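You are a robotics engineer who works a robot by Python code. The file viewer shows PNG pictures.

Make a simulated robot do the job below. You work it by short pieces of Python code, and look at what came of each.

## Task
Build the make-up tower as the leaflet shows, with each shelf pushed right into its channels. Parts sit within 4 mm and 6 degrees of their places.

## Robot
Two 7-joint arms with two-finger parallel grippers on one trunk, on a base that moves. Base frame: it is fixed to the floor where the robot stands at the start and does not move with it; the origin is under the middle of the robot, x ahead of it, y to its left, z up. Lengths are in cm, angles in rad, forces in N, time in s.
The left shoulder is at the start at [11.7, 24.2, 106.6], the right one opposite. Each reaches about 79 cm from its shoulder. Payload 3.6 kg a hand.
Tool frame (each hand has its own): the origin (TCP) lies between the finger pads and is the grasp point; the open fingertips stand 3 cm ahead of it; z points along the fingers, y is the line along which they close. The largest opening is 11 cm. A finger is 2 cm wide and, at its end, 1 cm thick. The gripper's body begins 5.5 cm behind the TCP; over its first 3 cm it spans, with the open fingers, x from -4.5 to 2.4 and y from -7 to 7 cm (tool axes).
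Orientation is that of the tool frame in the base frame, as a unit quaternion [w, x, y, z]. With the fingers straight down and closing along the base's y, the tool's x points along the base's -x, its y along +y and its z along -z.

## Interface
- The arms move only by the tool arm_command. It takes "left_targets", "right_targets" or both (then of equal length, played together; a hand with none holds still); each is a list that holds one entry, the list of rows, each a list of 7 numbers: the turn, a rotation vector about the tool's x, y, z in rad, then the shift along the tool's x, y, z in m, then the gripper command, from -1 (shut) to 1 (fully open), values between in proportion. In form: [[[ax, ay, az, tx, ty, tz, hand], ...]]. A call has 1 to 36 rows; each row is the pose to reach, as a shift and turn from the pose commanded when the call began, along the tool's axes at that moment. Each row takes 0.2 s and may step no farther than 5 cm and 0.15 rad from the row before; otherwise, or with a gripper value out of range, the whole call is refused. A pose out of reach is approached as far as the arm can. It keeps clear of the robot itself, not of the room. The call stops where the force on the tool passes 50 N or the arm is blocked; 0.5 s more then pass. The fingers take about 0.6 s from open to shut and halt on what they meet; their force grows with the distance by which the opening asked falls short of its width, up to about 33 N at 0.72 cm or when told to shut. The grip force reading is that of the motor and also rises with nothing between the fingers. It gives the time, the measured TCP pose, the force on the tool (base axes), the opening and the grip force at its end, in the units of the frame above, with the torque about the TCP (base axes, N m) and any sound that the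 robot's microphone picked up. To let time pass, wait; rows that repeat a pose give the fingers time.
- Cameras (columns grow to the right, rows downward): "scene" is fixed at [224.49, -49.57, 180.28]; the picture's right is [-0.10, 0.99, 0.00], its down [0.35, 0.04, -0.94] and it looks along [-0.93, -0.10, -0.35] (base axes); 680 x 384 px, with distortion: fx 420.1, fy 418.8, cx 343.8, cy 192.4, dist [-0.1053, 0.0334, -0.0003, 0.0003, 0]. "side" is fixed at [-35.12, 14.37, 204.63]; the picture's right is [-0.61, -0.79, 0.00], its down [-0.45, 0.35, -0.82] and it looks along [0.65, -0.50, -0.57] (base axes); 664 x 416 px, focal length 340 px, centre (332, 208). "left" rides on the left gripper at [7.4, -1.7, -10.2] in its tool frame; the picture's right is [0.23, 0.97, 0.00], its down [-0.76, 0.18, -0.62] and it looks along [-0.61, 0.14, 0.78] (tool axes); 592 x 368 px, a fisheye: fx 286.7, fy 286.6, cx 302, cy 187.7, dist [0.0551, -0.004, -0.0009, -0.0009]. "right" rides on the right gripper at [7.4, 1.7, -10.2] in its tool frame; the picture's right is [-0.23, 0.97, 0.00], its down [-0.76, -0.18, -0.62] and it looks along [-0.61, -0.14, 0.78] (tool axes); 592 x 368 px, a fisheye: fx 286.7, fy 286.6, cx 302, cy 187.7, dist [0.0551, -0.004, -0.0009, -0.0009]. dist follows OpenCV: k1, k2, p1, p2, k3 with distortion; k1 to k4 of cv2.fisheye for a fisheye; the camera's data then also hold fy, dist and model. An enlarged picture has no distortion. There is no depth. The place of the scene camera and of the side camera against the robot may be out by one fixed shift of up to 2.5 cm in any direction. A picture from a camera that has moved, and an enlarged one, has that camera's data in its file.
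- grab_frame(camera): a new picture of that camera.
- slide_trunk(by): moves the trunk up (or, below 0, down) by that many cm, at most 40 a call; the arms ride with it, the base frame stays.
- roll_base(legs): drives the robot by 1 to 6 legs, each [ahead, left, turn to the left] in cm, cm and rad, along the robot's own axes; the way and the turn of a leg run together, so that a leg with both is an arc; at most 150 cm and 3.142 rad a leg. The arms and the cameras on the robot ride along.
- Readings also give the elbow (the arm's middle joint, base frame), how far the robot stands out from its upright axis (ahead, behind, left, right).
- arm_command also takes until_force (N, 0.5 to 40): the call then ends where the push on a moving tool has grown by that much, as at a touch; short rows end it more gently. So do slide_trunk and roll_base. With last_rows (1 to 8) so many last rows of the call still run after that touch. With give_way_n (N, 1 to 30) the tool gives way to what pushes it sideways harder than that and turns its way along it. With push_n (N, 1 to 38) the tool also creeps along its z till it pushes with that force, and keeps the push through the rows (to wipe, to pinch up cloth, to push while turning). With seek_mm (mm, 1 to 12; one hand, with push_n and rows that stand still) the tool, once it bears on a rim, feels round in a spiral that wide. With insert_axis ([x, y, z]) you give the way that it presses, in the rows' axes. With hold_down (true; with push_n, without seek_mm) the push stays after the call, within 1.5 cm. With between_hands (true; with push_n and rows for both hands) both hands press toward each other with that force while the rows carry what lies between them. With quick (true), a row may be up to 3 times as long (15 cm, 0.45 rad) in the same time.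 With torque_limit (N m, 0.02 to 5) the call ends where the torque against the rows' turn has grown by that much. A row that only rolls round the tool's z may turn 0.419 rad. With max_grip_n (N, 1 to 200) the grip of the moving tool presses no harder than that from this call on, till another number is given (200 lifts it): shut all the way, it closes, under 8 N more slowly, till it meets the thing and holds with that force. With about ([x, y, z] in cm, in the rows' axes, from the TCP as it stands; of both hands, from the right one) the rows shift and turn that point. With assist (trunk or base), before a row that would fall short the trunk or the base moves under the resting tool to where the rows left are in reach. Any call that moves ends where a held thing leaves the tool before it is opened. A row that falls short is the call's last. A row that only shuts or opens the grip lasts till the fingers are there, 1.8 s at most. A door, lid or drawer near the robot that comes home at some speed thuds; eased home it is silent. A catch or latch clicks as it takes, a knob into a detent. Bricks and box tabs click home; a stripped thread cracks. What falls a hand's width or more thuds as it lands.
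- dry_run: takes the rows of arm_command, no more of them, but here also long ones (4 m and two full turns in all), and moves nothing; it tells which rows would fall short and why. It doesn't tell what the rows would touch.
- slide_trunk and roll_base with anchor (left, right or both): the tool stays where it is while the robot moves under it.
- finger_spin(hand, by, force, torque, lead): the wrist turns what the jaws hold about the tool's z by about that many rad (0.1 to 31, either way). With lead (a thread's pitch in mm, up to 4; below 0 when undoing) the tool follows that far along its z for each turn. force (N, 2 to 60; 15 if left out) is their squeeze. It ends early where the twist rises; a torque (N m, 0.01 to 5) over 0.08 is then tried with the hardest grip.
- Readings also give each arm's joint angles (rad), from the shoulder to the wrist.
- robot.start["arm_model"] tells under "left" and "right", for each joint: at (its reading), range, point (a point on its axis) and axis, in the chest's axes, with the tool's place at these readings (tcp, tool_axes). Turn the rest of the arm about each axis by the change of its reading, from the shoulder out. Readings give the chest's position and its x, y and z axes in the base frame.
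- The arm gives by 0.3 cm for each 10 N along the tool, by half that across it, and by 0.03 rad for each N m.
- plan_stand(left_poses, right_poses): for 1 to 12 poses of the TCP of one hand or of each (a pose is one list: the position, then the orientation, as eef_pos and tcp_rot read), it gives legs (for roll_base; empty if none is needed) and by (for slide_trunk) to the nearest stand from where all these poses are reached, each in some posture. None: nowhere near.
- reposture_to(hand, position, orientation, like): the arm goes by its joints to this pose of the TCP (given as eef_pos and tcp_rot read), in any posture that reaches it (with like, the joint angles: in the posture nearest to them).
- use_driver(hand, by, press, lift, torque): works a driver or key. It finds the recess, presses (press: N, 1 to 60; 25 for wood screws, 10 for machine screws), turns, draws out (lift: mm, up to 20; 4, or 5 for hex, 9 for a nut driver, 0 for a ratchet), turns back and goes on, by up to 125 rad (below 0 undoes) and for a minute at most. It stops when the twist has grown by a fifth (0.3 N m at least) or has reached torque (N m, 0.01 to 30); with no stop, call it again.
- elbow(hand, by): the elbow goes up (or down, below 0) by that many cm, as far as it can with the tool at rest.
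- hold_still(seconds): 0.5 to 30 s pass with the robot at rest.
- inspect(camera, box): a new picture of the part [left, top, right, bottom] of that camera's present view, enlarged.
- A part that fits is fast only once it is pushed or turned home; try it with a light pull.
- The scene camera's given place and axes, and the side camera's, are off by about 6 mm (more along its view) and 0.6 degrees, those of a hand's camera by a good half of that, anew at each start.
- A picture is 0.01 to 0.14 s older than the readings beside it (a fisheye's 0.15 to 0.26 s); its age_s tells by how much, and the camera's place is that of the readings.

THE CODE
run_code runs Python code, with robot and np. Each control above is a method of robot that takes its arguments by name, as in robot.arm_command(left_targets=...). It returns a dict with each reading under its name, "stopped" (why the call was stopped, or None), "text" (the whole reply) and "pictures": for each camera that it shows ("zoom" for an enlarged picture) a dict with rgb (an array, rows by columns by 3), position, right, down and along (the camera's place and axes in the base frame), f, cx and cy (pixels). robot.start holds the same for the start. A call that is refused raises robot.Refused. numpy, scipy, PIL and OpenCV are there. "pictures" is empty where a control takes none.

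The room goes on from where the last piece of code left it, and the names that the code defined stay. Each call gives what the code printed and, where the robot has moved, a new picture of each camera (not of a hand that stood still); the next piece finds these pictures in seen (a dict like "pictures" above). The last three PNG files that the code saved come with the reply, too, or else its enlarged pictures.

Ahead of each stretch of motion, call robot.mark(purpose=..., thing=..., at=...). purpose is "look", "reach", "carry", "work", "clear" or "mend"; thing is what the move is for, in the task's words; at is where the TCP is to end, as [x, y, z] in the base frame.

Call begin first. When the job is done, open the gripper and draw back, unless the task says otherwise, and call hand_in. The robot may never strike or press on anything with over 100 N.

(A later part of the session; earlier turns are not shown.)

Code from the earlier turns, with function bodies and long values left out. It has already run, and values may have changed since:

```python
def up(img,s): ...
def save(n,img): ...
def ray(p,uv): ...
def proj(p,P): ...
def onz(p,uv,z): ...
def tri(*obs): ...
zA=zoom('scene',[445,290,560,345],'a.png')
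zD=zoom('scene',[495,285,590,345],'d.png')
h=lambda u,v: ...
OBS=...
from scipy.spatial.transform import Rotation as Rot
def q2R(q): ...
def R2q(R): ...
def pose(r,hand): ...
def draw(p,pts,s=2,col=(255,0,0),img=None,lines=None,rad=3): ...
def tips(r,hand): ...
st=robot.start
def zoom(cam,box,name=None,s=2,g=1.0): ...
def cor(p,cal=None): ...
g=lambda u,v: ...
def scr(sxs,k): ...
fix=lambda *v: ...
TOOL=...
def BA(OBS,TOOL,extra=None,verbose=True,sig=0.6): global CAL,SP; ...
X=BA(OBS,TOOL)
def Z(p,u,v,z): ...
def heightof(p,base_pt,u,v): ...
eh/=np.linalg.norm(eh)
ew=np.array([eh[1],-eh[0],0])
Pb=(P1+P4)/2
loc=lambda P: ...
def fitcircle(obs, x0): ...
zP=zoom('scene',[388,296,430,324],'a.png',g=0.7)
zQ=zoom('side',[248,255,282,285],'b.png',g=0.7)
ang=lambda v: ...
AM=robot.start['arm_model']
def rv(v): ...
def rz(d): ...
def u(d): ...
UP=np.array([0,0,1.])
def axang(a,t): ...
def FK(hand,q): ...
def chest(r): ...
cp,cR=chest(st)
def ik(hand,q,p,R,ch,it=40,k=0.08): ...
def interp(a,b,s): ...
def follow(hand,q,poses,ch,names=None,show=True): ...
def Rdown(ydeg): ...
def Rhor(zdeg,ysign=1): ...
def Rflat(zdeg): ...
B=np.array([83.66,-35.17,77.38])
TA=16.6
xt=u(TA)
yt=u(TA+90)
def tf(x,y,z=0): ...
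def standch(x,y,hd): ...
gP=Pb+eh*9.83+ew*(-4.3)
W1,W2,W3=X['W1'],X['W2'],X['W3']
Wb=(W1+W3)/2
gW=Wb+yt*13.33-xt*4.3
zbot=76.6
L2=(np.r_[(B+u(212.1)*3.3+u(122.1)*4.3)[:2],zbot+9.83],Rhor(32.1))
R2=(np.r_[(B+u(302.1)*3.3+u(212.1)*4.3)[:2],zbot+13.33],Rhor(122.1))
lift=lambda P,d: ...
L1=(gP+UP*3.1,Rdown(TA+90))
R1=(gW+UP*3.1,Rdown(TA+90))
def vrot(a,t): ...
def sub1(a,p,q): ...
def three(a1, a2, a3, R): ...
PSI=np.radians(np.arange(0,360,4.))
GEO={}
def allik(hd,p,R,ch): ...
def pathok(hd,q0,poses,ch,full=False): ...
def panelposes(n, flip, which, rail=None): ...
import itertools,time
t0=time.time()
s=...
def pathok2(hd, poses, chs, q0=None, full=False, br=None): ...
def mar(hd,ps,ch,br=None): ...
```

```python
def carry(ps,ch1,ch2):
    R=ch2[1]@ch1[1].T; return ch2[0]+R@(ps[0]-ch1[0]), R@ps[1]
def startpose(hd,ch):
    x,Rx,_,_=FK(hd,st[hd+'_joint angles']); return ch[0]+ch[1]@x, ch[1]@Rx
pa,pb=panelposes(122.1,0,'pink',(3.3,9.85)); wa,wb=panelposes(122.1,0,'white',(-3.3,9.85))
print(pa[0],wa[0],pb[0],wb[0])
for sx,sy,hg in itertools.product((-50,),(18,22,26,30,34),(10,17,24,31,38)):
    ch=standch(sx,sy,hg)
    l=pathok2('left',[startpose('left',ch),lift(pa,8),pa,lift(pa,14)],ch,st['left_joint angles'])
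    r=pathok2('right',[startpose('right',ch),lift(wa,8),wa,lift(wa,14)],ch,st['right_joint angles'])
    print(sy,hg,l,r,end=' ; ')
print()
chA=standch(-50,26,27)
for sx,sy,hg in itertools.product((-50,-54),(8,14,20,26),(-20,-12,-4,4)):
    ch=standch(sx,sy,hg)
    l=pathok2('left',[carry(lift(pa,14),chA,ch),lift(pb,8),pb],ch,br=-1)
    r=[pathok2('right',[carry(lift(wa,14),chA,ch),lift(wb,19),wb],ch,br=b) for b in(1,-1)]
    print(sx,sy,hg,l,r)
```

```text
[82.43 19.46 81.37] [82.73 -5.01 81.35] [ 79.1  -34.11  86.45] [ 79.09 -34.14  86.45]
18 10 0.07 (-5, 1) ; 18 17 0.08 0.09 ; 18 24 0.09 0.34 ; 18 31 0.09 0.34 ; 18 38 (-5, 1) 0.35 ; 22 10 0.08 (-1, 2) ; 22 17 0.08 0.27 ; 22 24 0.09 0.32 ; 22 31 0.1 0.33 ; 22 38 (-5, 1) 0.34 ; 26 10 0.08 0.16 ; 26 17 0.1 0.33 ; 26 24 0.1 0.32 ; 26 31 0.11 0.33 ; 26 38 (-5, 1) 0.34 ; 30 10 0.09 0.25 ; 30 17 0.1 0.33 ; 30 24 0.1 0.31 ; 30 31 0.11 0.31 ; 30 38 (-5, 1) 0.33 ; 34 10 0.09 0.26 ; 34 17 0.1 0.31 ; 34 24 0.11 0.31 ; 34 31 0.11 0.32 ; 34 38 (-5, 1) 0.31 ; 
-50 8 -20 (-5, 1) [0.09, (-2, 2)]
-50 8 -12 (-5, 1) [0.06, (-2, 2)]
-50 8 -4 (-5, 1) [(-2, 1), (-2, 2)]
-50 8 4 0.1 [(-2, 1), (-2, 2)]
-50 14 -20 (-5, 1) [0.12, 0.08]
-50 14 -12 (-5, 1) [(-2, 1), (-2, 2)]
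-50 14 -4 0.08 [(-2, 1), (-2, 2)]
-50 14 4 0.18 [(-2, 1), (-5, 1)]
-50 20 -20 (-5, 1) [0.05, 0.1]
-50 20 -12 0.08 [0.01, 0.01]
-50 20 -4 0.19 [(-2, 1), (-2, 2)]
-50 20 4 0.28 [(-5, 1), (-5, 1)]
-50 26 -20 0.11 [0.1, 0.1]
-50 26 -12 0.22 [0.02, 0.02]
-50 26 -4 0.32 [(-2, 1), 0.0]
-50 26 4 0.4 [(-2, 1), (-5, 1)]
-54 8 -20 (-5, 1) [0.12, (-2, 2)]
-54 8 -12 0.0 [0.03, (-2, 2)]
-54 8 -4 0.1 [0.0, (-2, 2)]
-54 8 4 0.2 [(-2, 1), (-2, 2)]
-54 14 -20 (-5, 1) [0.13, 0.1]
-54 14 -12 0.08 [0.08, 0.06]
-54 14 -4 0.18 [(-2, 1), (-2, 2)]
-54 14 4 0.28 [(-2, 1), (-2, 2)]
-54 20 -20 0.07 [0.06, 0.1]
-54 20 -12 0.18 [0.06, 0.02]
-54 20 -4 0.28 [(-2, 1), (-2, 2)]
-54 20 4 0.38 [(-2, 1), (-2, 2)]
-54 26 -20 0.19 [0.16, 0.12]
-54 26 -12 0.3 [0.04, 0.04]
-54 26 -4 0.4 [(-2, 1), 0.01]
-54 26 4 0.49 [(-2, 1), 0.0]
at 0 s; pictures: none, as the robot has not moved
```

```python
chA=standch(-50,26,24)
print('L pick',pathok2('left',[startpose('left',chA),lift(pa,8),pa,lift(pa,14)],chA,st['left_joint angles'],full=True))
print('R pick',pathok2('right',[startpose('right',chA),lift(wa,8),wa,lift(wa,14)],chA,st['right_joint angles'],full=True))
ch=standch(-54,26,-20)
print('L',pathok2('left',[carry(lift(pa,14),chA,ch),lift(pb,8),pb],ch,br=-1,full=True))
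print('R',pathok2('right',[carry(lift(wa,14),chA,ch),lift(wb,19),wb],ch,br=1,full=True))
pa2,pb2=panelposes(212.1,0,'pink',(3.3,9.85)); wa2,wb2=panelposes(212.1,0,'white',(-3.3,9.85))
for sx,sy,hg in itertools.product((-50,-56),(-25,-15,-5),(20,35,50,65)):
    ch=standch(sx,sy,hg)
    l=pathok2('left',[carry(lift(pa2,14),chA,ch),lift(pb2,8),pb2],ch,br=-1)
    r=[pathok2('right',[carry(lift(wa2,14),chA,ch),lift(wb2,19),wb2],ch,br=b) for b in(1,-1)]
    print(sx,sy,hg,l,r)
```

```text
0 [ 2.6   0.49 -1.62  2.14  2.86 -1.79  2.16] [ 44.  22. 126.]
   1 [ 2.05  0.32 -1.97  0.96  2.45 -1.7   0.96] [ 54.  21. 112.]
   2 [ 1.91  0.31 -1.98  0.93  2.32 -1.54  0.89] [ 54.  21. 107.]
   3 [ 2.14  0.3  -1.96  0.91  2.56 -1.85  1.  ] [ 53.  20. 115.]
L pick 0.1
   0 [ 2.65  1.   -1.8   2.09 -1.74  2.19 -2.81] [ 72. -59. 120.]
   1 [ 2.11  0.21 -1.92  1.37 -1.73  1.61 -2.41] [ 78. -33. 114.]
   2 [ 1.97  0.19 -1.98  1.35 -1.77  1.46 -2.33] [ 79. -32. 109.]
   3 [ 2.2   0.21 -1.87  1.34 -1.71  1.74 -2.5 ] [ 77. -33. 117.]
R pick 0.32
   0 [ 1.9   0.32 -1.37  0.91  2.27 -2.22  1.24] [ 75. -11. 109.]
   1 [ 1.94  0.93 -2.16  2.29 -0.46 -0.98  0.83] [ 71.   8. 107.]
   2 [ 1.82  0.8  -2.31  2.14 -0.65 -1.16  1.07] [ 73.   5. 104.]
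L 0.19
   0 [ 2.28  0.18 -2.    1.34 -1.55  1.64 -2.49] [ 53. -65. 119.]
   1 [ 2.21  0.3  -1.98  2.03  0.   -0.92 -2.3 ] [ 52. -69. 116.]
   2 [ 1.82  0.17 -2.23  1.8  -0.42 -1.14 -2.03] [ 55. -66. 104.]
R 0.18
-50 -25 20 (-2, 1) [(-2, 2), 0.2]
-50 -25 35 0.23 [(-2, 2), 0.2]
-50 -25 50 0.47 [(-2, 2), 0.21]
-50 -25 65 0.25 [(-2, 2), 0.17]
-50 -15 20 (-2, 2) [(-2, 2), 0.17]
-50 -15 35 0.09 [(-2, 2), 0.16]
-50 -15 50 0.23 [(-2, 2), 0.2]
-50 -15 65 (-1, 1) [(-2, 2), 0.1]
-50 -5 20 (-2, 2) [(-2, 2), 0.13]
-50 -5 35 (-2, 1) [(-2, 2), 0.15]
-50 -5 50 (-1, 1) [(-2, 2), 0.13]
-50 -5 65 (-1, 1) [(-2, 2), 0.02]
-56 -25 20 0.19 [(-2, 2), 0.24]
-56 -25 35 0.44 [(-2, 2), 0.16]
-56 -25 50 0.43 [(-2, 2), 0.19]
-56 -25 65 0.13 [(-2, 2), 0.16]
-56 -15 20 0.08 [(-2, 2), 0.17]
-56 -15 35 0.42 [(-2, 2), 0.16]
-56 -15 50 0.16 [(-2, 2), 0.16]
-56 -15 65 (-1, 1) [(-2, 2), 0.14]
-56 -5 20 0.11 [(-2, 2), 0.12]
-56 -5 35 0.14 [(-2, 2), 0.09]
-56 -5 50 (-1, 1) [(-2, 2), 0.09]
-56 -5 65 (-1, 1) [(-2, 2), 0.02]
at 0 s; pictures: none, as the robot has not moved
```

```python
wa,wb=panelposes(122.1,1,'white',(-3.3,9.85))
s0=startpose('right',chA)
for mid in (TA,TA+180):
    print(mid,pathok2('right',[s0,((s0[0]+lift(wa,8)[0])/2,Rdown(mid)),lift(wa,8),wa,lift(wa,14)],chA,st['right_joint angles'],full=True))
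for sx,sy,hg in itertools.product((-50,-55,-60),(10,18,26,34),(-25,-15,-5,5)):
    ch=standch(sx,sy,hg)
    l=pathok2('left',[carry(lift(pa,14),chA,ch),lift(pb,8),pb],ch,br=-1)
    r=pathok2('right',[carry(lift(wa,14),chA,ch),lift(wb,19),wb],ch,br=1)
    if not isinstance(r,tuple) and not isinstance(l,tuple): print(sx,sy,hg,l,r, mar('left',pb,ch,-1),mar('right',lift(wb,19),ch,1),mar('right',wb,ch,1))
```

```text
0 [ 2.65  1.   -1.8   2.09 -1.74  2.19 -2.81] [ 72. -59. 120.]
   1 [ 2.6   0.53 -2.17  1.88 -1.43  1.51 -0.82] [ 74. -46. 125.]
   2 [ 1.77  0.24 -1.39  1.37 -2.41  2.12  0.52] [ 79. -33. 105.]
   3 [ 1.64  0.23 -1.46  1.35 -2.41  1.94  0.6 ] [ 78. -34. 100.]
   4 [ 1.87  0.22 -1.34  1.34 -2.42  2.26  0.43] [ 79. -33. 108.]
16.6 0.36
196.6 (-2, 1)
-50 10 -5 0.0 -0.0 0.22 0.19 0.25
-50 18 -15 0.0 0.09 0.2 0.22 0.16
-50 26 -25 0.04 0.2 0.22 0.35 0.32
-50 26 -15 0.17 0.07 0.36 0.23 0.22
-50 34 -25 0.24 0.23 0.41 0.43 0.46
-50 34 -15 0.37 0.08 0.57 0.29 0.37
-55 10 -15 0.01 0.1 0.25 0.19 0.17
-55 18 -15 0.12 0.13 0.33 0.19 0.24
-55 18 -5 0.24 0.01 0.47 0.2 0.14
-55 26 -25 0.14 0.23 0.34 0.34 0.41
-55 26 -15 0.27 0.04 0.48 0.31 0.31
-55 34 -25 0.33 0.26 0.52 0.44 0.56
-55 34 -15 0.46 0.12 0.68 0.39 0.47
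-60 10 -25 0.03 0.13 0.33 0.01 0.13
-60 10 -15 0.14 0.14 0.41 0.1 0.16
-60 10 -5 0.26 0.05 0.53 0.19 0.21
-60 18 -25 0.12 0.25 0.37 0.15 0.25
-60 18 -15 0.24 0.13 0.48 0.17 0.31
-60 18 -5 0.37 0.02 0.63 0.18 0.23
-60 26 -25 0.26 0.16 0.47 0.34 0.42
-60 26 -15 0.39 0.11 0.62 0.29 0.4
-60 26 -5 0.5 0.02 0.68 0.28 0.32
-60 34 -25 0.43 0.34 0.65 0.48 0.59
-60 34 -15 0.56 0.19 0.68 0.4 0.56
-60 34 -5 0.59 0.01 0.68 0.35 0.47
at 0 s; pictures: none, as the robot has not moved
```

```python
SH={1:(np.array([73.89,-20.23,76.93]),151.6),2:(np.array([72.39,-9.33,76.93]),151.6),3:(np.array([60.59,4.47,76.93]),331.6)}
SH={k:(a-0.42*u(d),d) for k,(a,d) in SH.items()}
def topgrip(o,d,phi,sg,ov=1.2): return o+7.55*u(d+phi)+UP*(1.8-ov+3),Rdown(d+phi+(0 if sg>0 else 180))
def horgrip(o,d,ys=-1): return o+9.0*u(d)+UP*0.72,Rhor(d+180,ys)
O=lambda hh:np.r_[B[:2],zbot+hh]
Dc=np.array([61.91,15.54,79.54])
def evalstand(sx,sy,hg,dz=0,pr=True):
    ch=standch(sx,sy,hg); ch=(ch[0]+UP*dz,ch[1]); out={}
    out['pink']=min(mar('left',pb,ch,-1),mar('left',lift(pb,8),ch,-1)); out['white']=min(mar('right',wb,ch),mar('right',lift(wb,19),ch))
    out['S1']=mar('left',topgrip(*SH[1],-28,1),ch,-1)
    ho=O(12)+u(167)*8
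    out['hoL']=mar('left',topgrip(ho,167.1,-28,1),ch,-1); out['hoR']=mar('right',horgrip(ho,167.1),ch); out['inR']=mar('right',horgrip(O(6.5),167.1),ch)
    out['S2']=mar('left',topgrip(*SH[2],0,1),ch,-1); out['up']=mar('left',topgrip(O(13.5),167.1,0,1),ch,-1)
    out['S3']=[mar('left',topgrip(*SH[3],0,s),ch,-1) for s in(1,-1)]; out['mid']=[mar('left',topgrip(O(10),77.1,0,s),ch,-1) for s in(1,-1)]
    out['dish']=mar('left',(Dc+7.8*u(106.6)+UP*1.8,Rdown(106.6)),ch,-1); out['top']=mar('left',(O(23)+7.8*u(122),Rdown(122)),ch,-1)
    out['steadyR']=mar('right',(O(19.5)+5*u(302),Rdown(32)),ch)
    if pr: print(sx,sy,hg,out)
for s in itertools.product((-56,-62,-66),(28,34,40),(-32,-25,-18)): evalstand(*s)
```

```text
-56 28 -32 {'pink': 0.15, 'white': 0.45, 'S1': 0.09, 'hoL': 0.28, 'hoR': 0.19, 'inR': 0.17, 'S2': -5, 'up': 0.46, 'S3': [0.06, 0.06], 'mid': [0.6, 0.6], 'dish': 0.49, 'top': 0.31, 'steadyR': -5}
-56 28 -25 {'pink': 0.25, 'white': 0.59, 'S1': 0.18, 'hoL': 0.32, 'hoR': 0.27, 'inR': 0.27, 'S2': 0.01, 'up': 0.47, 'S3': [0.08, 0.08], 'mid': [0.62, 0.62], 'dish': 0.43, 'top': 0.32, 'steadyR': -5}
-56 28 -18 {'pink': 0.35, 'white': 0.54, 'S1': 0.28, 'hoL': 0.3, 'hoR': 0.26, 'inR': 0.38, 'S2': 0.08, 'up': 0.44, 'S3': [0.14, 0.14], 'mid': [0.65, 0.65], 'dish': 0.39, 'top': 0.34, 'steadyR': -5}
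-56 34 -32 {'pink': 0.29, 'white': 0.52, 'S1': 0.2, 'hoL': 0.34, 'hoR': 0.34, 'inR': 0.28, 'S2': 0.0, 'up': 0.48, 'S3': [0.05, 0.05], 'mid': [0.64, 0.64], 'dish': 0.32, 'top': 0.32, 'steadyR': -5}
-56 34 -25 {'pink': 0.39, 'white': 0.68, 'S1': 0.31, 'hoL': 0.3, 'hoR': 0.43, 'inR': 0.4, 'S2': 0.08, 'up': 0.45, 'S3': [0.1, 0.1], 'mid': [0.66, 0.66], 'dish': 0.28, 'top': 0.34, 'steadyR': -5}
-56 34 -18 {'pink': 0.52, 'white': 0.59, 'S1': 0.42, 'hoL': 0.31, 'hoR': 0.39, 'inR': 0.52, 'S2': 0.17, 'up': 0.41, 'S3': [0.17, 0.17], 'mid': [0.67, 0.67], 'dish': 0.26, 'top': 0.37, 'steadyR': -5}
-56 40 -32 {'pink': 0.45, 'white': 0.58, 'S1': 0.33, 'hoL': 0.32, 'hoR': 0.48, 'inR': 0.39, 'S2': 0.1, 'up': 0.47, 'S3': [0.09, 0.09], 'mid': [0.68, 0.68], 'dish': 0.18, 'top': 0.35, 'steadyR': -5}
-56 40 -25 {'pink': 0.58, 'white': 0.68, 'S1': 0.39, 'hoL': 0.28, 'hoR': 0.48, 'inR': 0.52, 'S2': 0.19, 'up': 0.38, 'S3': [0.16, 0.16], 'mid': [0.68, 0.68], 'dish': 0.16, 'top': 0.38, 'steadyR': -5}
-56 40 -18 {'pink': 0.68, 'white': 0.68, 'S1': 0.44, 'hoL': 0.29, 'hoR': 0.37, 'inR': 0.58, 'S2': 0.24, 'up': 0.28, 'S3': [0.26, 0.23], 'mid': [0.37, 0.37], 'dish': 0.17, 'top': 0.43, 'steadyR': -5}
-62 28 -32 {'pink': 0.33, 'white': 0.26, 'S1': 0.29, 'hoL': 0.27, 'hoR': 0.1, 'inR': 0.01, 'S2': 0.17, 'up': 0.41, 'S3': [0.28, 0.28], 'mid': [0.64, 0.64], 'dish': 0.67, 'top': 0.33, 'steadyR': -5}
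-62 28 -25 {'pink': 0.43, 'white': 0.45, 'S1': 0.38, 'hoL': 0.29, 'hoR': 0.21, 'inR': 0.17, 'S2': 0.22, 'up': 0.37, 'S3': [0.31, 0.31], 'mid': [0.67, 0.67], 'dish': 0.62, 'top': 0.35, 'steadyR': -5}
-62 28 -18 {'pink': 0.54, 'white': 0.62, 'S1': 0.48, 'hoL': 0.36, 'hoR': 0.32, 'inR': 0.3, 'S2': 0.3, 'up': 0.32, 'S3': [0.36, 0.36], 'mid': [0.7, 0.7], 'dish': 0.6, 'top': 0.38, 'steadyR': -5}
-62 34 -32 {'pink': 0.46, 'white': 0.32, 'S1': 0.4, 'hoL': 0.25, 'hoR': 0.24, 'inR': 0.13, 'S2': 0.21, 'up': 0.37, 'S3': [0.27, 0.27], 'mid': [0.68, 0.68], 'dish': 0.51, 'top': 0.36, 'steadyR': -5}
-62 34 -25 {'pink': 0.57, 'white': 0.53, 'S1': 0.5, 'hoL': 0.34, 'hoR': 0.36, 'inR': 0.3, 'S2': 0.28, 'up': 0.32, 'S3': [0.32, 0.32], 'mid': [0.71, 0.71], 'dish': 0.48, 'top': 0.4, 'steadyR': -5}
-62 34 -18 {'pink': 0.69, 'white': 0.68, 'S1': 0.61, 'hoL': 0.38, 'hoR': 0.48, 'inR': 0.44, 'S2': 0.3, 'up': 0.26, 'S3': [0.4, 0.4], 'mid': [0.55, 0.55], 'dish': 0.47, 'top': 0.46, 'steadyR': -5}
-62 40 -32 {'pink': 0.62, 'white': 0.35, 'S1': 0.53, 'hoL': 0.31, 'hoR': 0.37, 'inR': 0.24, 'S2': 0.29, 'up': 0.32, 'S3': [0.3, 0.3], 'mid': [0.73, 0.73], 'dish': 0.38, 'top': 0.41, 'steadyR': -5}
-62 40 -25 {'pink': 0.72, 'white': 0.58, 'S1': 0.55, 'hoL': 0.35, 'hoR': 0.5, 'inR': 0.4, 'S2': 0.25, 'up': 0.23, 'S3': [0.37, 0.37], 'mid': [0.38, 0.38], 'dish': 0.37, 'top': 0.49, 'steadyR': -5}
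-62 40 -18 {'pink': 0.7, 'white': 0.7, 'S1': 0.6, 'hoL': 0.35, 'hoR': 0.59, 'inR': 0.55, 'S2': 0.21, 'up': 0.12, 'S3': [0.47, 0.39], 'mid': [-5, -5], 'dish': 0.38, 'top': 0.34, 'steadyR': -5}
-66 28 -32 {'pink': 0.47, 'white': 0.08, 'S1': 0.44, 'hoL': 0.33, 'hoR': 0.01, 'inR': -0.15, 'S2': 0.32, 'up': 0.33, 'S3': [0.43, 0.43], 'mid': [0.67, 0.67], 'dish': 0.81, 'top': 0.35, 'steadyR': -5}
-66 28 -25 {'pink': 0.56, 'white': 0.32, 'S1': 0.53, 'hoL': 0.36, 'hoR': 0.14, 'inR': 0.05, 'S2': 0.37, 'up': 0.28, 'S3': [0.46, 0.46], 'mid': [0.7, 0.7], 'dish': 0.77, 'top': 0.38, 'steadyR': -5}
-66 28 -18 {'pink': 0.68, 'white': 0.52, 'S1': 0.64, 'hoL': 0.41, 'hoR': 0.28, 'inR': 0.22, 'S2': 0.45, 'up': 0.24, 'S3': [0.52, 0.52], 'mid': [0.72, 0.72], 'dish': 0.73, 'top': 0.44, 'steadyR': -5}
-66 34 -32 {'pink': 0.59, 'white': 0.11, 'S1': 0.54, 'hoL': 0.33, 'hoR': 0.15, 'inR': -0.02, 'S2': 0.35, 'up': 0.31, 'S3': [0.42, 0.42], 'mid': [0.72, 0.72], 'dish': 0.65, 'top': 0.4, 'steadyR': -5}
-66 34 -25 {'pink': 0.7, 'white': 0.39, 'S1': 0.64, 'hoL': 0.39, 'hoR': 0.29, 'inR': 0.18, 'S2': 0.43, 'up': 0.23, 'S3': [0.48, 0.48], 'mid': [0.62, 0.62], 'dish': 0.62, 'top': 0.45, 'steadyR': -5}
-66 34 -18 {'pink': 0.74, 'white': 0.6, 'S1': 0.73, 'hoL': 0.41, 'hoR': 0.43, 'inR': 0.36, 'S2': 0.38, 'up': 0.17, 'S3': [0.56, 0.54], 'mid': [-5, -5], 'dish': 0.63, 'top': 0.52, 'steadyR': -5}
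-66 40 -32 {'pink': 0.74, 'white': -5, 'S1': 0.64, 'hoL': 0.37, 'hoR': 0.28, 'inR': 0.08, 'S2': 0.41, 'up': 0.23, 'S3': [0.45, 0.45], 'mid': [0.4, 0.4], 'dish': 0.53, 'top': 0.48, 'steadyR': -5}
-66 40 -25 {'pink': 0.74, 'white': 0.42, 'S1': 0.66, 'hoL': 0.38, 'hoR': 0.43, 'inR': 0.29, 'S2': 0.37, 'up': 0.15, 'S3': [0.53, 0.53], 'mid': [-5, -5], 'dish': 0.52, 'top': 0.54, 'steadyR': -5}
-66 40 -18 {'pink': 0.73, 'white': 0.66, 'S1': 0.71, 'hoL': 0.4, 'hoR': 0.57, 'inR': 0.47, 'S2': 0.3, 'up': -5, 'S3': [0.63, 0.42], 'mid': [-5, -5], 'dish': 0.54, 'top': -5, 'steadyR': -5}
at 0 s; pictures: none, as the robot has not moved
```

```python
chA=standch(-51,29,24); chB=standch(-60,35,-22)
print(tf(-51,29),tf(-60,35))
def sols(hd,ps,ch,br,step=4,thr=0.12):
    Q,mg,el=allik(hd,*ps,ch)
    for b in range(4):
        idx=[i for i in range(len(PSI)) if mg[b,i]>thr and Q[b,i,5]*br>0]
        for i in idx[::step]: print('   ',Q[b,i],el[i].round(0),round(mg[b,i],2))
print('L pick',pathok2('left',[lift(pa,8),pa,lift(pa,14)],chA,br=-1,full=True))
print('R pick',pathok2('right',[lift(wa,8),wa,lift(wa,14)],chA,br=1,full=True))
print('L',pathok2('left',[carry(lift(pa,14),chA,chB),lift(pb,8),pb],chB,br=-1,full=True))
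print('R',pathok2('right',[carry(lift(wa,14),chA,chB),lift(wb,19),wb],chB,br=1,full=True))
print('pb');sols('left',pb,chB,-1)
print('wb+');sols('right',lift(wb,19),chB,1);print('wb');sols('right',wb,chB,1)
print('inR');sols('right',horgrip(O(6.5),167.1),chB,1)
```

```text
[ 26.5  -21.95   0.  ] [ 16.16 -18.77   0.  ]
   0 [ 1.86  0.25 -1.53  0.86  2.2  -1.97  1.13] [ 54.  22. 107.]
   1 [ 1.73  0.24 -1.55  0.83  2.05 -1.8   1.02] [ 54.  22. 103.]
   2 [ 1.91  0.22 -1.37  0.81  2.25 -2.21  1.23] [ 54.  21. 109.]
L pick 0.61
   0 [ 1.9   0.32 -1.59  1.41 -2.14  1.92  0.59] [ 78. -34. 108.]
   1 [ 1.81  0.31 -1.72  1.39 -2.09  1.69  0.7 ] [ 78. -33. 105.]
   2 [ 2.04  0.31 -1.62  1.37 -2.04  1.98  0.54] [ 77. -33. 112.]
R pick 0.71
   0 [ 1.91  0.22 -1.37  0.81  2.25 -2.21  1.23] [ 66.  -9. 109.]
   1 [ 1.9   0.76 -2.05  1.93 -0.49 -0.8   0.92] [ 66.   8. 107.]
   2 [ 1.7   0.7  -2.05  1.78 -0.71 -0.87  1.06] [ 66.   7. 102.]
L 0.51
   0 [ 2.    0.31 -1.55  1.37 -2.13  2.05  0.51] [ 43. -63. 111.]
   1 [ 2.2   0.27 -2.08  1.65 -0.48 -0.56  1.16] [ 43. -62. 116.]
   2 [ 1.81  0.16 -2.22  1.42 -0.81 -0.83  1.42] [ 46. -60. 104.]
R 0.3
pb
    [ 0.95  0.68 -1.04  1.78 -0.48 -0.32 -0.02] [59.  9. 87.] 0.17
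    [ 1.21  0.75 -1.39  1.78 -0.73 -0.5   0.52] [62.  9. 92.] 0.42
    [ 1.5   0.75 -1.78  1.78 -0.76 -0.71  0.85] [65.  8. 98.] 0.68
    [ 1.76  0.67 -2.13  1.78 -0.69 -0.92  1.12] [ 66.   6. 103.] 0.44
    [ 1.95  0.54 -2.43  1.78 -0.57 -1.13  1.37] [ 67.   2. 107.] 0.14
wb+
    [ 2.43  0.09 -2.42  1.65  2.21  0.8  -1.88] [ 43. -57. 122.] 0.15
    [ 2.29  0.22 -2.2   1.65  2.3   0.64 -2.12] [ 43. -61. 118.] 0.37
    [ 2.11  0.32 -1.95  1.65  2.49  0.49 -2.45] [ 43. -63. 113.] 0.38
    [ 1.45  0.28 -1.08  1.65 -2.7   0.52  2.01] [ 42. -62.  96.] 0.16
    [ 1.28  0.17 -0.85  1.65 -2.62  0.67  1.62] [ 42. -59.  92.] 0.24
    [ 1.15  0.02 -0.64  1.65 -2.63  0.83  1.31] [ 42. -54.  88.] 0.22
    [ 1.05 -0.15 -0.45  1.65 -2.7   1.    1.04] [ 42. -49.  86.] 0.12
wb
    [ 1.91  0.07 -2.4   1.42  1.94  0.97 -2.08] [ 47. -58. 106.] 0.17
    [ 1.78  0.18 -2.16  1.42  1.89  0.78 -2.18] [ 45. -60. 103.] 0.4
    [ 1.62  0.26 -1.91  1.42  1.87  0.58 -2.28] [ 44. -62.  99.] 0.66
    [ 1.44  0.3  -1.64  1.42  1.9   0.38 -2.43] [ 42. -62.  94.] 0.51
    [ 1.26  0.29 -1.37  1.42  2.1   0.19 -2.75] [ 40. -61.  90.] 0.25
inR
    [ 1.41  0.01 -1.84  1.51  2.13  1.76  2.87] [ 45. -54.  93.] 0.13
    [ 1.23  0.04 -1.62  1.51  2.02  1.63  2.76] [ 42. -54.  88.] 0.22
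at 0 s; pictures: none, as the robot has not moved
```

```python
LAST={'r':robot.start}
GR={'left':1.0,'right':1.0}
def upd(r):
    d=dict(LAST['r']); d.update(r); LAST['r']=d
    for c,p in r.get('pictures',{}).items(): p['cam']=c
    return r
def cur(hd): return pose(LAST['r'],hd)
def brief(r,hands=('left','right')):
    print('t',r.get('time_s'),'stopped:',r.get('stopped'))
    for hd in hands:
        if hd+'_eef_pos' in r: print(hd,r[hd+'_eef_pos'],'F',r[hd+'_wrist_force'],'T',r[hd+'_torque'],'w',r[hd+'_gripper_width'],'g',r[hd+'_grasp_force'],'q',r[hd+'_joint angles'],'el',r[hd+'_elbow'])
    for l in r['text'].split('\n'):
        if not any(l.startswith(k) for k in('left_','right_','time_s','trunk travel','robot x','stands out','chest ')): print('  >',l)
def drive_to(P,hg):
    x,y,th=LAST['r']['robot x, y, heading']; dth=np.radians(hg)-th
    d=np.array([[np.cos(th),np.sin(th)],[-np.sin(th),np.cos(th)]])@(np.array(P[:2])-[x,y])
    if abs(dth)>1e-3:
        V=np.array([[np.sin(dth),-(1-np.cos(dth))],[1-np.cos(dth),np.sin(dth)]])/dth; d=np.linalg.solve(V,d)
    return [[float(d[0]),float(d[1]),float(dth)]]
legs=drive_to(tf(-51,29),24); print(legs)
robot.mark(purpose='reach',thing='pink panel and white panel',at=[float(v) for v in startpose('left',chA)[0]])
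r=upd(robot.roll_base(legs=legs)); print(r['text'])
```

```text
[[21.520195772201973, -27.32758582368638, 0.4168790204786391]]
time_s: 3.4
left_eef_pos: [54.6, -1.2, 106.79]
left_tcp_rot: [0.0, -0.212, 0.977, 0.0]
left_wrist_force: [0.1, -0.8, -0.4]
left_torque: [-0.01, 0.01, -0.01]
left_gripper_width: 11.0
left_grasp_force: 0.0
left_joint angles: [2.599, 0.487, -1.616, 2.138, 2.861, -1.796, 2.164]
left_elbow: [41.6, 24.26, 126.33]
right_eef_pos: [73.65, -28.11, 108.1]
right_tcp_rot: [-0.001, -0.21, 0.978, 0.0]
right_wrist_force: [0.0, -0.6, -0.1]
right_torque: [0.0, 0.02, -0.02]
right_gripper_width: 11.01
right_grasp_force: 0.0
right_joint angles: [2.396, 1.005, -1.487, 2.086, -1.937, 2.41, -2.876]
right_elbow: [72.16, -54.8, 116.89]
trunk travel left (down, up): [-18.4, 57.9]
robot x, y, heading: [25.93, -22.12, 0.427]
stands out: [45.8, 31.3, 42.0, 55.5]
chest position: [35.4, -17.93, 107.04]
chest axes: [[0.877, 0.397, -0.2706], [-0.4123, 0.911, 0.0003], [0.2467, 0.1113, 0.9627]]
at 3 s; pictures: scene, right, left, side
```

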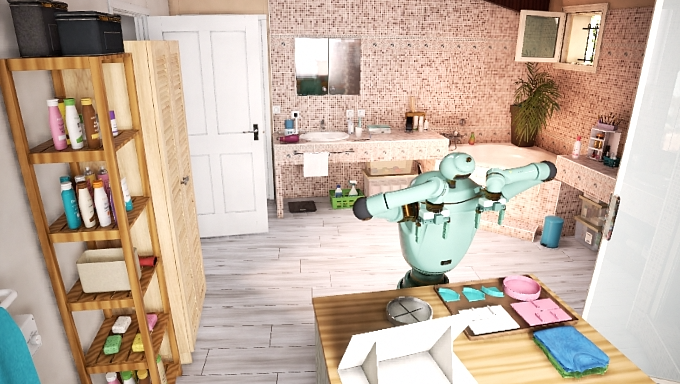

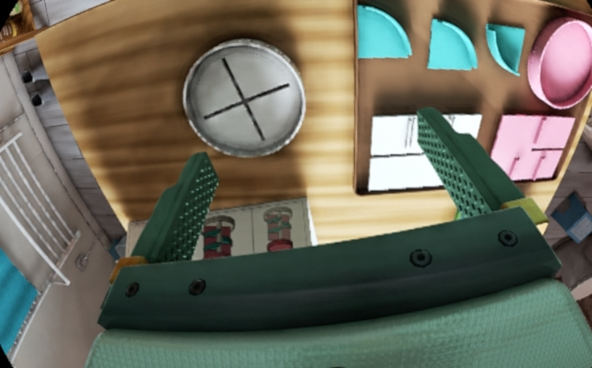

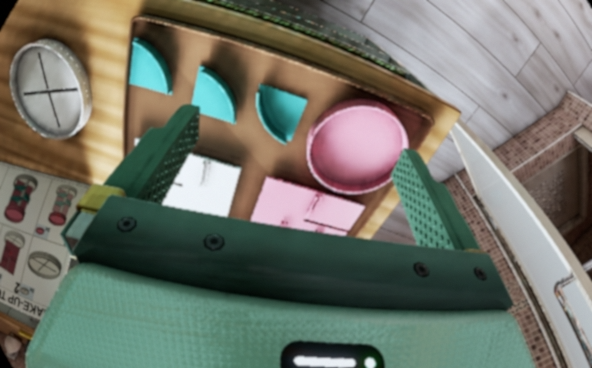

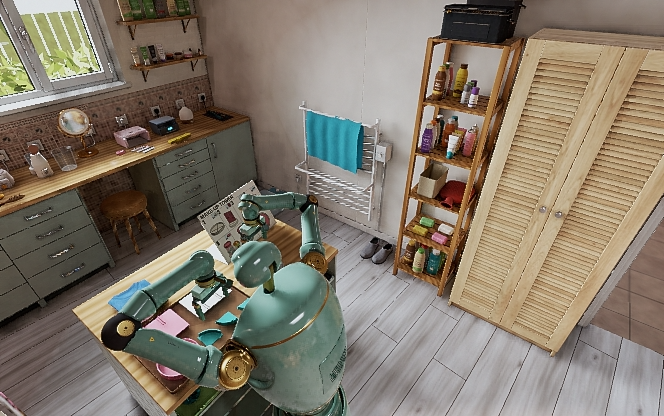

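```python
def box_lines(lo,hi):
    x0,y0,z0_=lo;x1,y1,z1=hi
    t=[[x0,y0,z1],[x1,y0,z1],[x1,y1,z1],[x0,y1,z1],[x0,y0,z1]]
    return [np.array(t)]
def dens(L,n=8):
    L=np.array(L,float); return np.vstack([np.linspace(a,b,n,endpoint=False) for a,b in zip(L[:-1],L[1:])]+[L[-1:]])
PT=0.45
def panel_model(which,both=False):
    # frame: w, h, normal ; origin bottom centre on the face that lay up
    Wd=7.15; s=.35
    if which=='pink': o=[(-Wd,0),(Wd,0),(Wd,19),(s,19),(s,9.55),(-s,9.55),(-s,19),(-Wd,19),(-Wd,0)]; rails=[(1,5.77),(1,12.76),(-1,9.26)]
    else: o=[(-Wd,0),(-s,0),(-s,9.45),(s,9.45),(s,0),(Wd,0),(Wd,19),(-Wd,19),(-Wd,0)]; rails=[(-1,5.77),(-1,12.76)]
    L=[np.array([(a,b,0) for a,b in o])]
    if both: L.append(np.array([(a,b,-PT) for a,b in o]))
    for sg,h0 in rails:
        a,b=sorted((sg*1.6,sg*6.9))
        L+=box_lines((a,h0,0),(b,h0+.35,.95))+box_lines((a,h0+.8,0),(b,h0+1.15,.53))
    return [dens(l) for l in L]
def xf(L,o,R): return [o+l@R.T for l in L]
def circ(c,r,a0=0,a1=360,n=60): return np.array([c+r*u(a) for a in np.linspace(a0,a1,n)])
def shelf_model():
    # origin circle centre at floor top, +x diagonal
    ap=np.array([.42,0,0]); out=np.vstack([[ap],circ(np.zeros(3),7.7,-42.8,42.8,20),[ap]])
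    rim=np.vstack([circ(UP*1.8,7.7,-37,37,20),circ(UP*1.8,7.4,36.7,-36.7,20),circ(UP*1.8,7.7,-37,-37,1)])
    return [dens(out,4),rim]
def base_model(B=B,a=32.1):
    L=[circ(np.r_[B[:2],B[2]+1.35],9.2)]
    for d in(a,a+90): L.append(dens([B+u(d)*i*7.27+u(d+90)*j*.34 for i,j in((-1,-1),(1,-1),(1,1),(-1,1),(-1,-1))]))
    return L
Rl=np.c_[xt,yt,UP]
def world_lines():
    L=base_model()+xf(panel_model('pink'),Pb,Rl)+xf(panel_model('white'),np.r_[Wb[:2],78.25],Rl)+[circ(Dc,7.92)]
    for k,(o,d) in SH.items(): L+=xf(shelf_model(),o,rz(d))
    return L
def show(z,L,name,s=2,g=1.0,col=(255,0,0),pts=None):
    im=z['rgb']
    if g!=1: im=(255*(im/255.)**g).astype(np.uint8)
    c=cor(z); L2_=[]
    for l in L:
        ok=((l-c['position'])@c['along'])>1
        if ok.all(): L2_.append(l)
    save(name,draw(c,pts,s,col=col,img=up(im,s),lines=L2_))
a1=zoom('right',[170,20,320,170]); show(a1,world_lines(),'a.png')
a2=zoom('right',[345,0,592,200]); show(a2,world_lines(),'b.png')
a3=zoom('left',[170,55,420,240]); show(a3,world_lines(),'c.png')
```

```text
at 3 s; pictures: a.png, b.png, c.png
```

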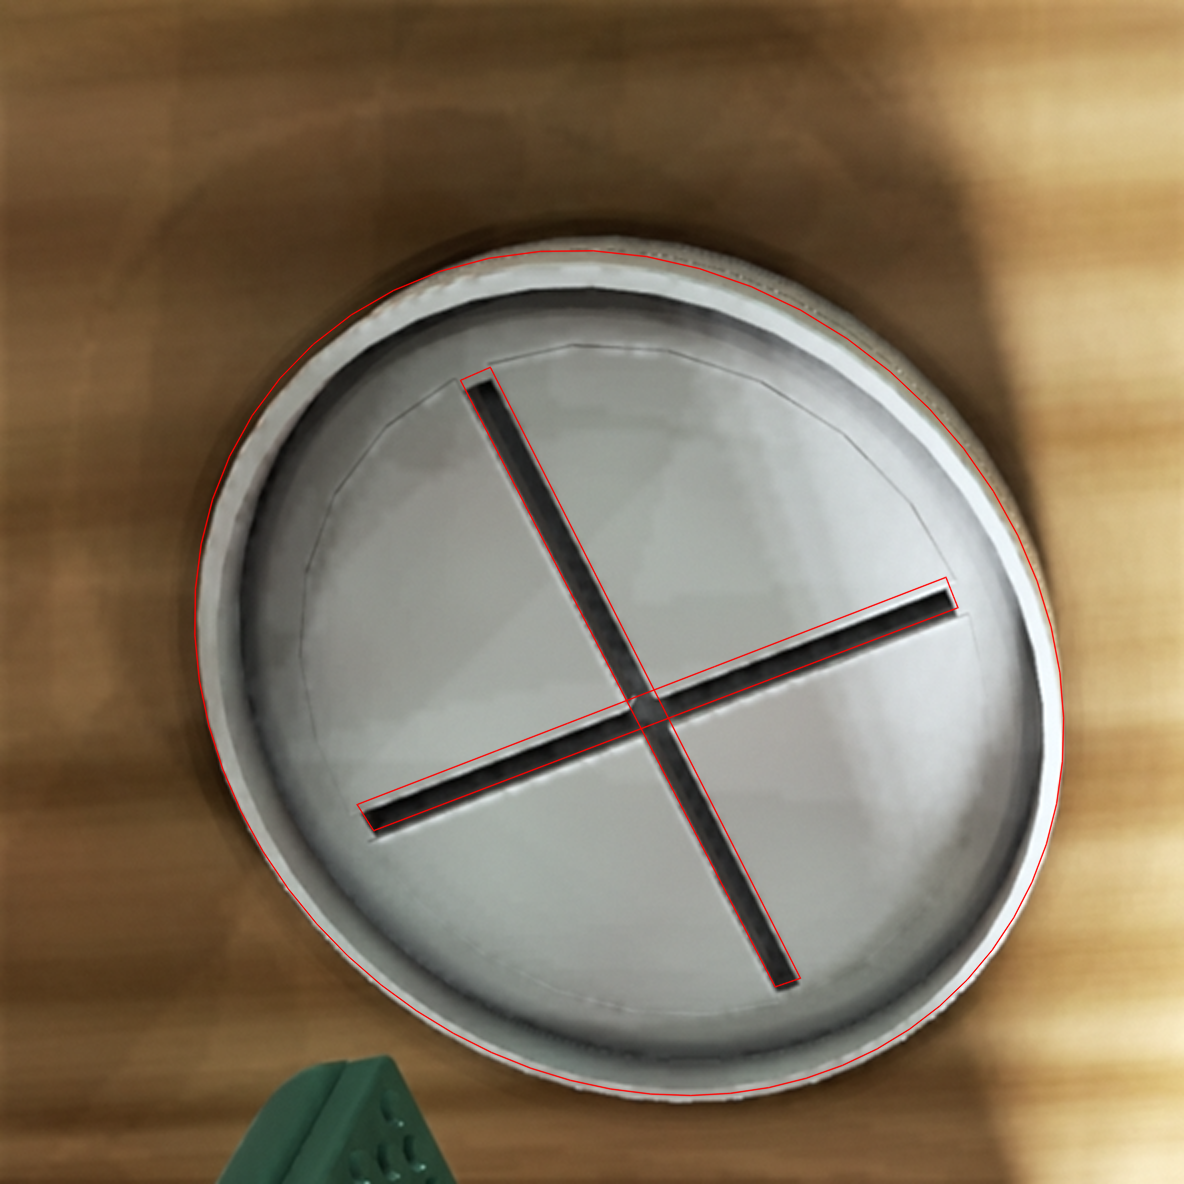

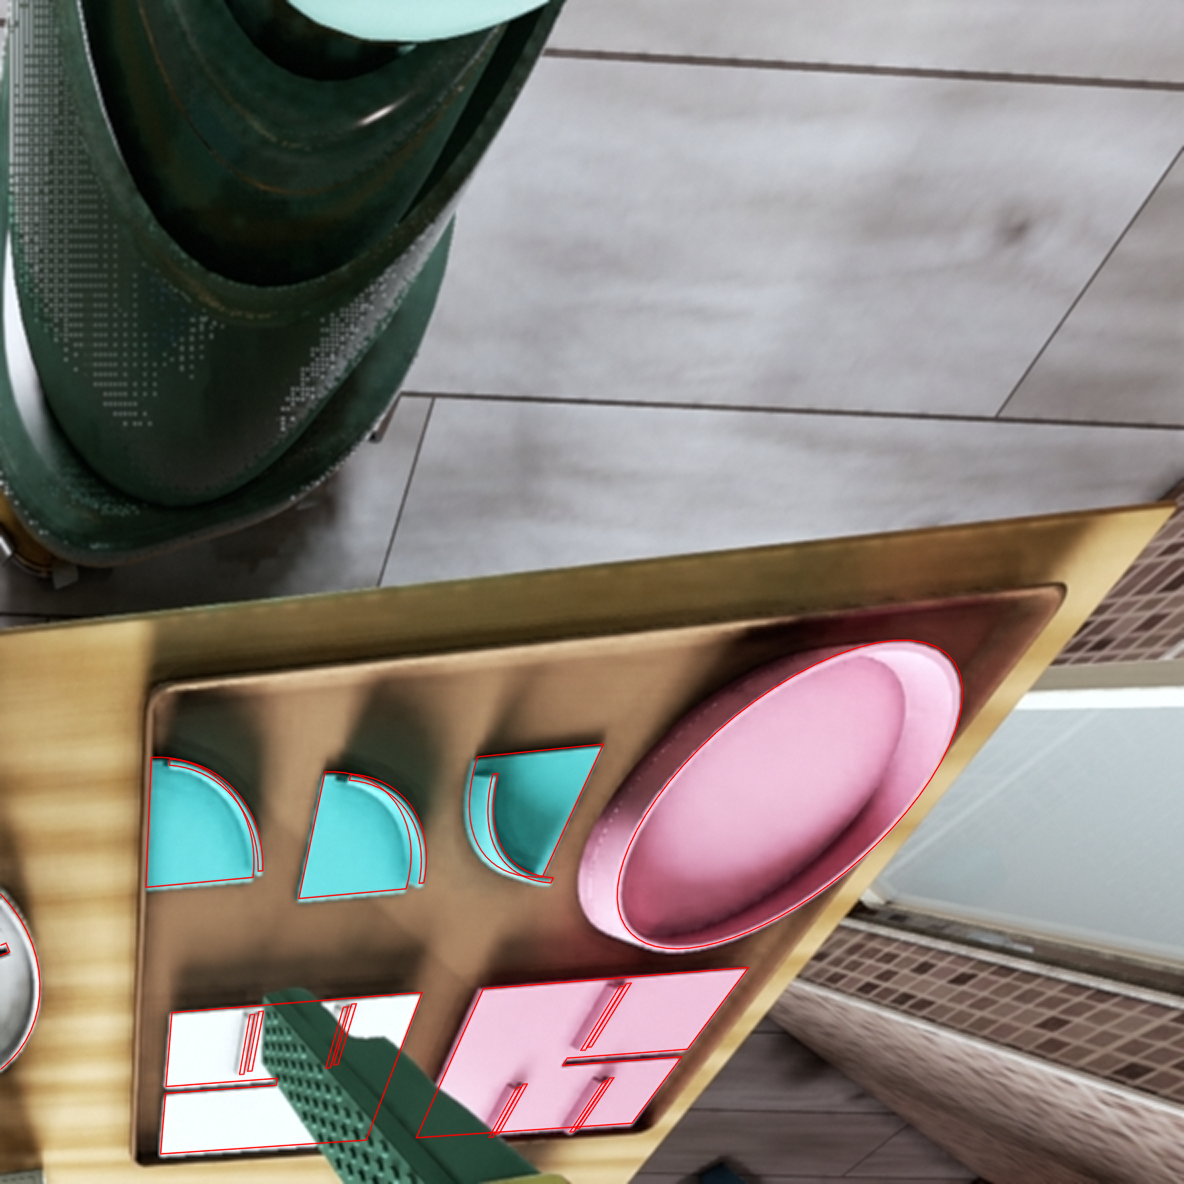

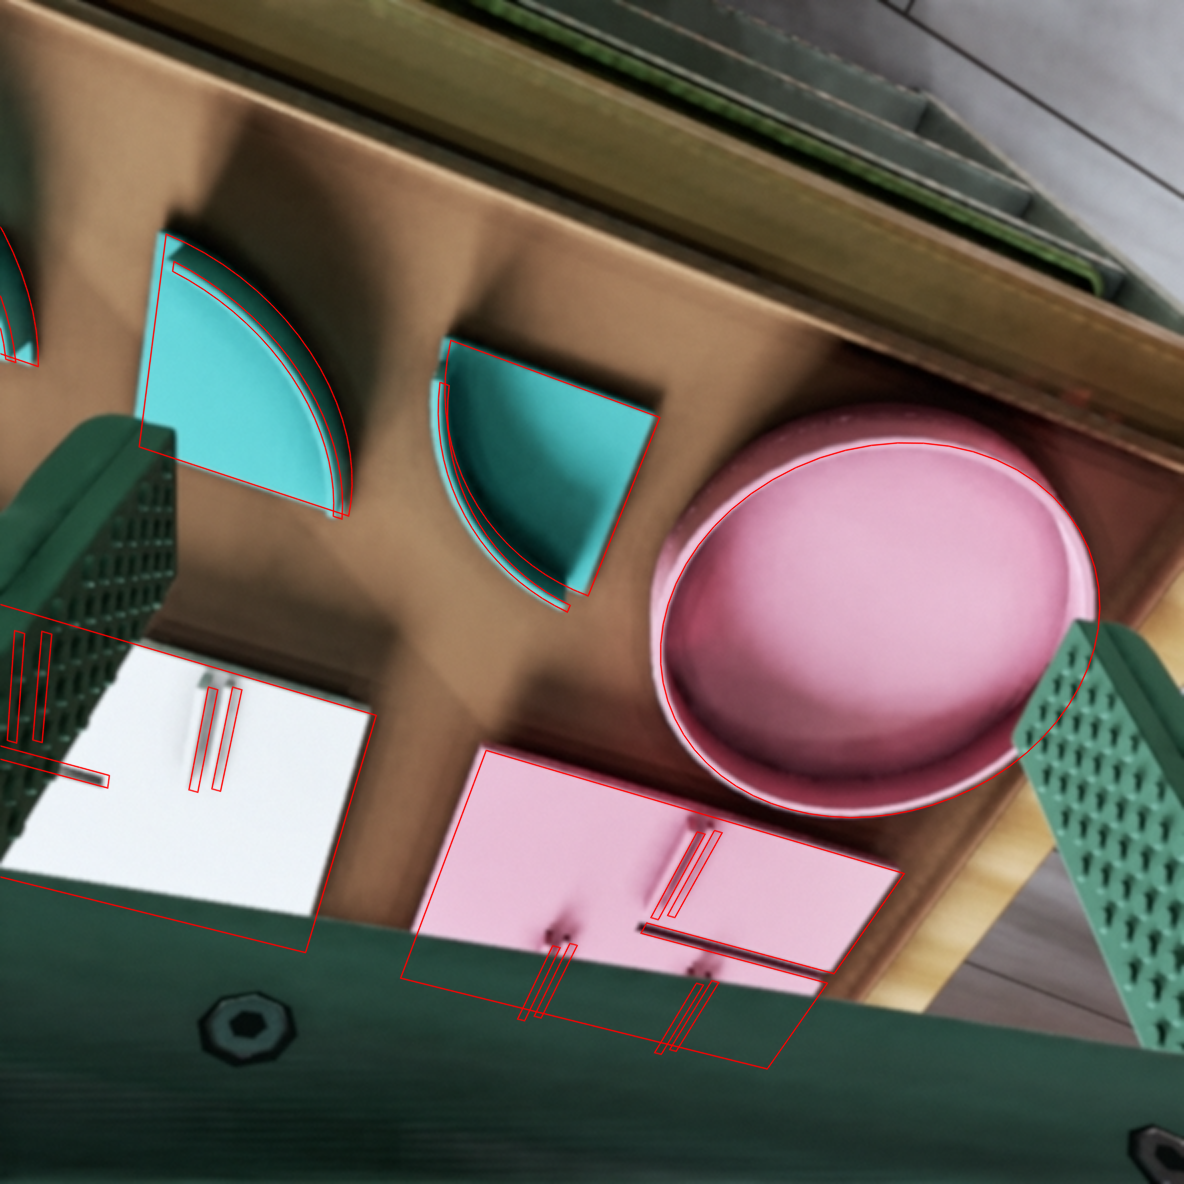

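```python
OBS['Bn'].append((a1,h(478,384))); OBS['Bl'].append((a1,h(951,600))); OBS['Br'].append((a1,h(367,825))); OBS['Bc'].append((a1,h(647,713)))
OBS['Bn'][0]=(zP,h(416.5,188)); OBS['Bl'][0]=(zP,h(1076,319)); OBS['Bl'][1]=(zQ,h(507,723.5)); OBS['Br'][0]=(zP,h(278.5,578.5)); OBS['Br'][1]=(zQ,h(895,185.5)); OBS['Bc'][1]=(zP,h(684,448)); OBS['Bc'][0]=(zQ,h(711,447))
OBS['Bf']=[(zQ,h(367,349.5)),(a1,h(788,989))]
OBS['S2a'].append((a2,h(299,901))); OBS['S3a']+=[(a2,h(601,744)),(a3,h(656,414))]; OBS['W1'].append((a2,h(160,1157))); OBS['W3'].append((a2,h(169,1014)))
OBS['W4']=[(zA,h(640,233)),(a2,h(422,993)),(a3,h(371,716))]; OBS['P1']=[(zD,h(263,230)),(a2,h(481,989)),(a3,h(481,749))]; OBS['P2']+=[(a2,h(747,968)),(a3,h(900,873))]
OBS['S2n'].append((a3,h(160,232)))
X=BA(OBS,TOOL)
from scipy.ndimage import gaussian_filter1d
def mkpath(p0,ways,g0,gs=None,v=3.6,w=0.125,n=None,smooth=0.12,minn=2):
    # waypoints -> list of (p,R,g) with eased timing and rounded corners
    P=[p0]+list(ways); G=[g0]+list(gs if gs is not None else [g0]*len(ways))
    seg=[max(np.linalg.norm(b[0]-a[0])/v,np.linalg.norm(Rot.from_matrix(a[1].T@b[1]).as_rotvec())/w,1e-3) for a,b in zip(P[:-1],P[1:])]
    cs=np.r_[0,np.cumsum(seg)]; tot=cs[-1]; N=400; S=np.linspace(0,tot,N); pp=[];qq=[]
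    for s in S:
        i=min(np.searchsorted(cs,s,side='right')-1,len(seg)-1); p,R=interp(P[i],P[i+1],(s-cs[i])/seg[i]); q=Rot.from_matrix(R).as_quat()
        if qq and q@qq[-1]<0: q=-q
        pp.append(p);qq.append(q)
    D=np.c_[pp,qq,np.interp(S,cs,G)]
    if len(ways)>1 and smooth>0:
        sg=max(1,min(smooth*N,N*0.45*min(seg)/tot)); k=int(4*sg)+1; k=min(k,N-1)
        Dp=np.vstack([2*D[0]-D[k:0:-1],D,2*D[-1]-D[-2:-k-2:-1]]); D=gaussian_filter1d(Dp,sg,axis=0)[k:k+N]
    n=n or max(minn,int(np.ceil(tot+min(3,1+tot*0.3))))
    ramp=min(0.5,2.5/n); t=np.linspace(0,1,2001); vel=np.clip(np.minimum(t,1-t)/ramp,0,1); sp=np.cumsum(vel); sp/=sp[-1]
    out=[]
    for i in range(1,n+1):
        x=np.interp(i/n,t,sp)*(N-1); d=np.array([np.interp(x,np.arange(N),D[:,j]) for j in range(8)])
        out.append((d[:3],Rot.from_quat(d[3:7]).as_matrix(),float(np.clip(d[7],-1,1))))
    return out
def torows(p0,path):
    return [[*map(float,Rot.from_matrix(p0[1].T@R).as_rotvec()),*map(float,p0[1].T@(p-p0[0])/100),float(g)] for p,R,g in path]
CMD={'left':None,'right':None}
def base_of(hd): return CMD[hd] if CMD[hd] is not None else cur(hd)
def go(left=None,right=None,gl=None,gr=None,dry=False,v=3.6,w=0.125,n=None,hold=0,smooth=0.12,quiet=False,**kw):
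    spec={k:(x,gg) for k,x,gg in(('left',left,gl),('right',right,gr)) if x is not None}
    mk=lambda k,n:mkpath(base_of(k),spec[k][0],GR[k],spec[k][1],v,w,n,smooth)
    n=n or max(len(mk(k,None)) for k in spec); paths={k:mk(k,n) for k in spec}
    for k in paths: paths[k]+=[paths[k][-1]]*hold
    args={k+'_targets':[torows(base_of(k),paths[k])] for k in spec}
    if dry:
        r=robot.dry_run(**args); print(n,'rows:',r['text']); return r
    r=upd(robot.arm_command(**args,**kw))
    for k in spec:
        GR[k]=paths[k][-1][2]
        e=np.linalg.norm(cur(k)[0]-paths[k][-1][0])
        CMD[k]=None if (r.get('stopped') or kw.get('push_n') or kw.get('give_way_n') or e>0.8) else paths[k][-1][:2]
        if not quiet: print(k,'err',cur(k)[0]-paths[k][-1][0],'rot deg',np.degrees(Rot.from_matrix(cur(k)[1]@paths[k][-1][1].T).as_rotvec()))
    if not quiet: brief(r,tuple(spec))
    return r
gw=lambda wd:wd/5.5-1
Pc=(X['P1']+X['P2']+X['P3']+X['P4'])/4; Wc=(X['W1']+X['W2']+X['W3']+X['W4'])/4
print(Pc,Wc,ang(X['P2']-X['P1']+X['P3']-X['P4']),ang(X['W2']-X['W1']+X['W4']-X['W3']))
Pb=Pc-9.5*yt; Wb=Wc-9.5*yt
pa=(Pb+9.845*yt+3.3*xt+UP*3.0,Rdown(TA+90)); wa=(Wb+9.845*yt-3.3*xt+UP*3.0,Rdown(TA-90))
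s0=cur('right'); midR=((s0[0]+lift(wa,5)[0])/2+UP*5,Rdown(20))
sl=cur('left'); midL=((sl[0]+lift(pa,5)[0])/2+UP*5,Rdown(110))
go(left=[midL,lift(pa,4)],right=[midR,lift(wa,4)],gl=[gw(10),gw(9.5)],gr=[gw(10),gw(9.5)],dry=True,w=0.135)
```

```text
scene [ 0.6   0.55 -0.52] [ 0.12  0.52 -0.5 ]
side [-0.2   0.67  0.61] [-0.05 -0.11 -0.04]
left [ 0.04  0.3  -0.13] [-0.09 -0.2   0.22]
right [-0.58  0.02  0.48] [-0.02  0.36 -0.3 ]
shift [ 0.13  0.41 -0.58] sp [ 2.36  2.52  4.59 -6.45] cost 26.17777639145738
W1 [ 95.77 -11.47  78.31] [0.03 0.  ] [ 0.03 -0.03] [ 0.02 -0.16]
W2 [90.34  6.77 78.3 ] [ 0.01 -0.  ] [ 0.01 -0.  ]
W3 [ 82.02 -15.57  78.21] [-0.02  0.01] [-0.01 -0.01] [ 0.17 -0.02]
Wslot [86.46 -4.29 78.28] [-0.01 -0.  ] [-0.01  0.  ]
S1a [ 73.93 -20.28  76.93] [0. 0.] [-0.    0.01]
S2a [72.5  -9.33 76.95] [ 0.01 -0.01] [-0.03 -0.01] [-0.08  0.  ] [-0.06 -0.13]
S3a [60.68  4.44 76.91] [-0.02  0.02] [-0.   -0.02] [-0.09 -0.05] [0.09 0.04] [0.02 0.07]
P2 [69.95 25.21 78.32] [-0.01  0.02] [0.01 0.06] [0.06 0.  ] [ 0.02 -0.01]
P3 [83.75 29.26 78.37] [ 0.01 -0.01] [-0.08 -0.02]
P4 [89.04 11.14 78.27] [-0.01  0.  ] [-0.01  0.  ]
T [46.12 25.79 75.97] [0.01 0.01] [ 0.04 -0.03] [-0.1  0. ]
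Bc [ 83.8  -35.2   77.38] [-0.02  0.02] [-0.02 -0.01] [-0.02  0.03]
Bn [ 77.66 -39.03  77.4 ] [0.01 0.  ] [0.07 0.03] [-0.05 -0.03]
Bl [ 79.95 -29.02  77.42] [0.01 0.01] [ 0.03 -0.01] [0.1  0.03] [-0.   -0.02]
Br [ 87.7  -41.34  77.42] [-0. -0.] [-0.01  0.01] [-0.03  0.01]
S2n [ 65.45 -11.46  76.91] [-0.04 -0.  ] [0.05 0.1 ] [-0.07 -0.17] [0.09 0.09]
S1n [ 66.97 -22.34  76.77] [0. 0.] [0.   0.02]
S1rn [ 66.85 -21.57  78.72] [0.04 0.01] [0.13 0.  ] [0.06 0.09]
S1rl [ 71.26 -13.55  78.64] [-0.02 -0.  ] [-0.02  0.  ]
S3l [67.81  6.59 76.99] [ 0.01 -0.  ] [-0.05 -0.02]
Pslot2 [76.48 27.05 78.44] [ 0.01 -0.01] [-0.07 -0.02]
Bf [ 89.95 -31.35  77.43] [-0.01 -0.  ] [-0.04 -0.06]
W4 [76.61  2.65 78.26] [-0.   -0.01] [-0.11  0.07] [ 0.08 -0.01]
P1 [75.39  6.98 78.28] [-0.03  0.01] [0.06 0.07] [0.04 0.02]
[[0.1, -0.2], [0.1, -0.0], [0.1, 0.3], [0.3, -0.0], [0.0, -0.5], [-0.1, -0.4], [-0.3, -0.1], [-0.2, 0.1], [-0.3, -0.3], [0.2, -0.0], [-0.0, 0.2], [0.1, 0.2], [-0.2, -0.2], [0.1, 0.5], [0.0, 0.7], [0.1, -0.1], [-0.1, -0.2], [-0.3, -0.2], [-0.2, 0.0], [0.0, 0.3], [0.1, -0.2], [0.1, -0.1], [0.7, 0.2], [-0.7, 0.8], [0.6, -0.6], [-0.3, 0.5], [1.5, -1.3], [-0.6, -0.1], [1.7, -2.1]]
[79.53 18.15 78.31] [86.19 -4.41 78.27] 106.44207414906052 106.54557115278705
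28 rows: right hand would fall short: row 26, 27, 28 (row 26: joint 7 at its end (1 is at the shoulder); short by 0.7 cm and 2.601 rad; another posture of the arm reaches the last pose; with assist the robot looks for a place from which the rows are in reach)
at 3 s; pictures: scene, side
```

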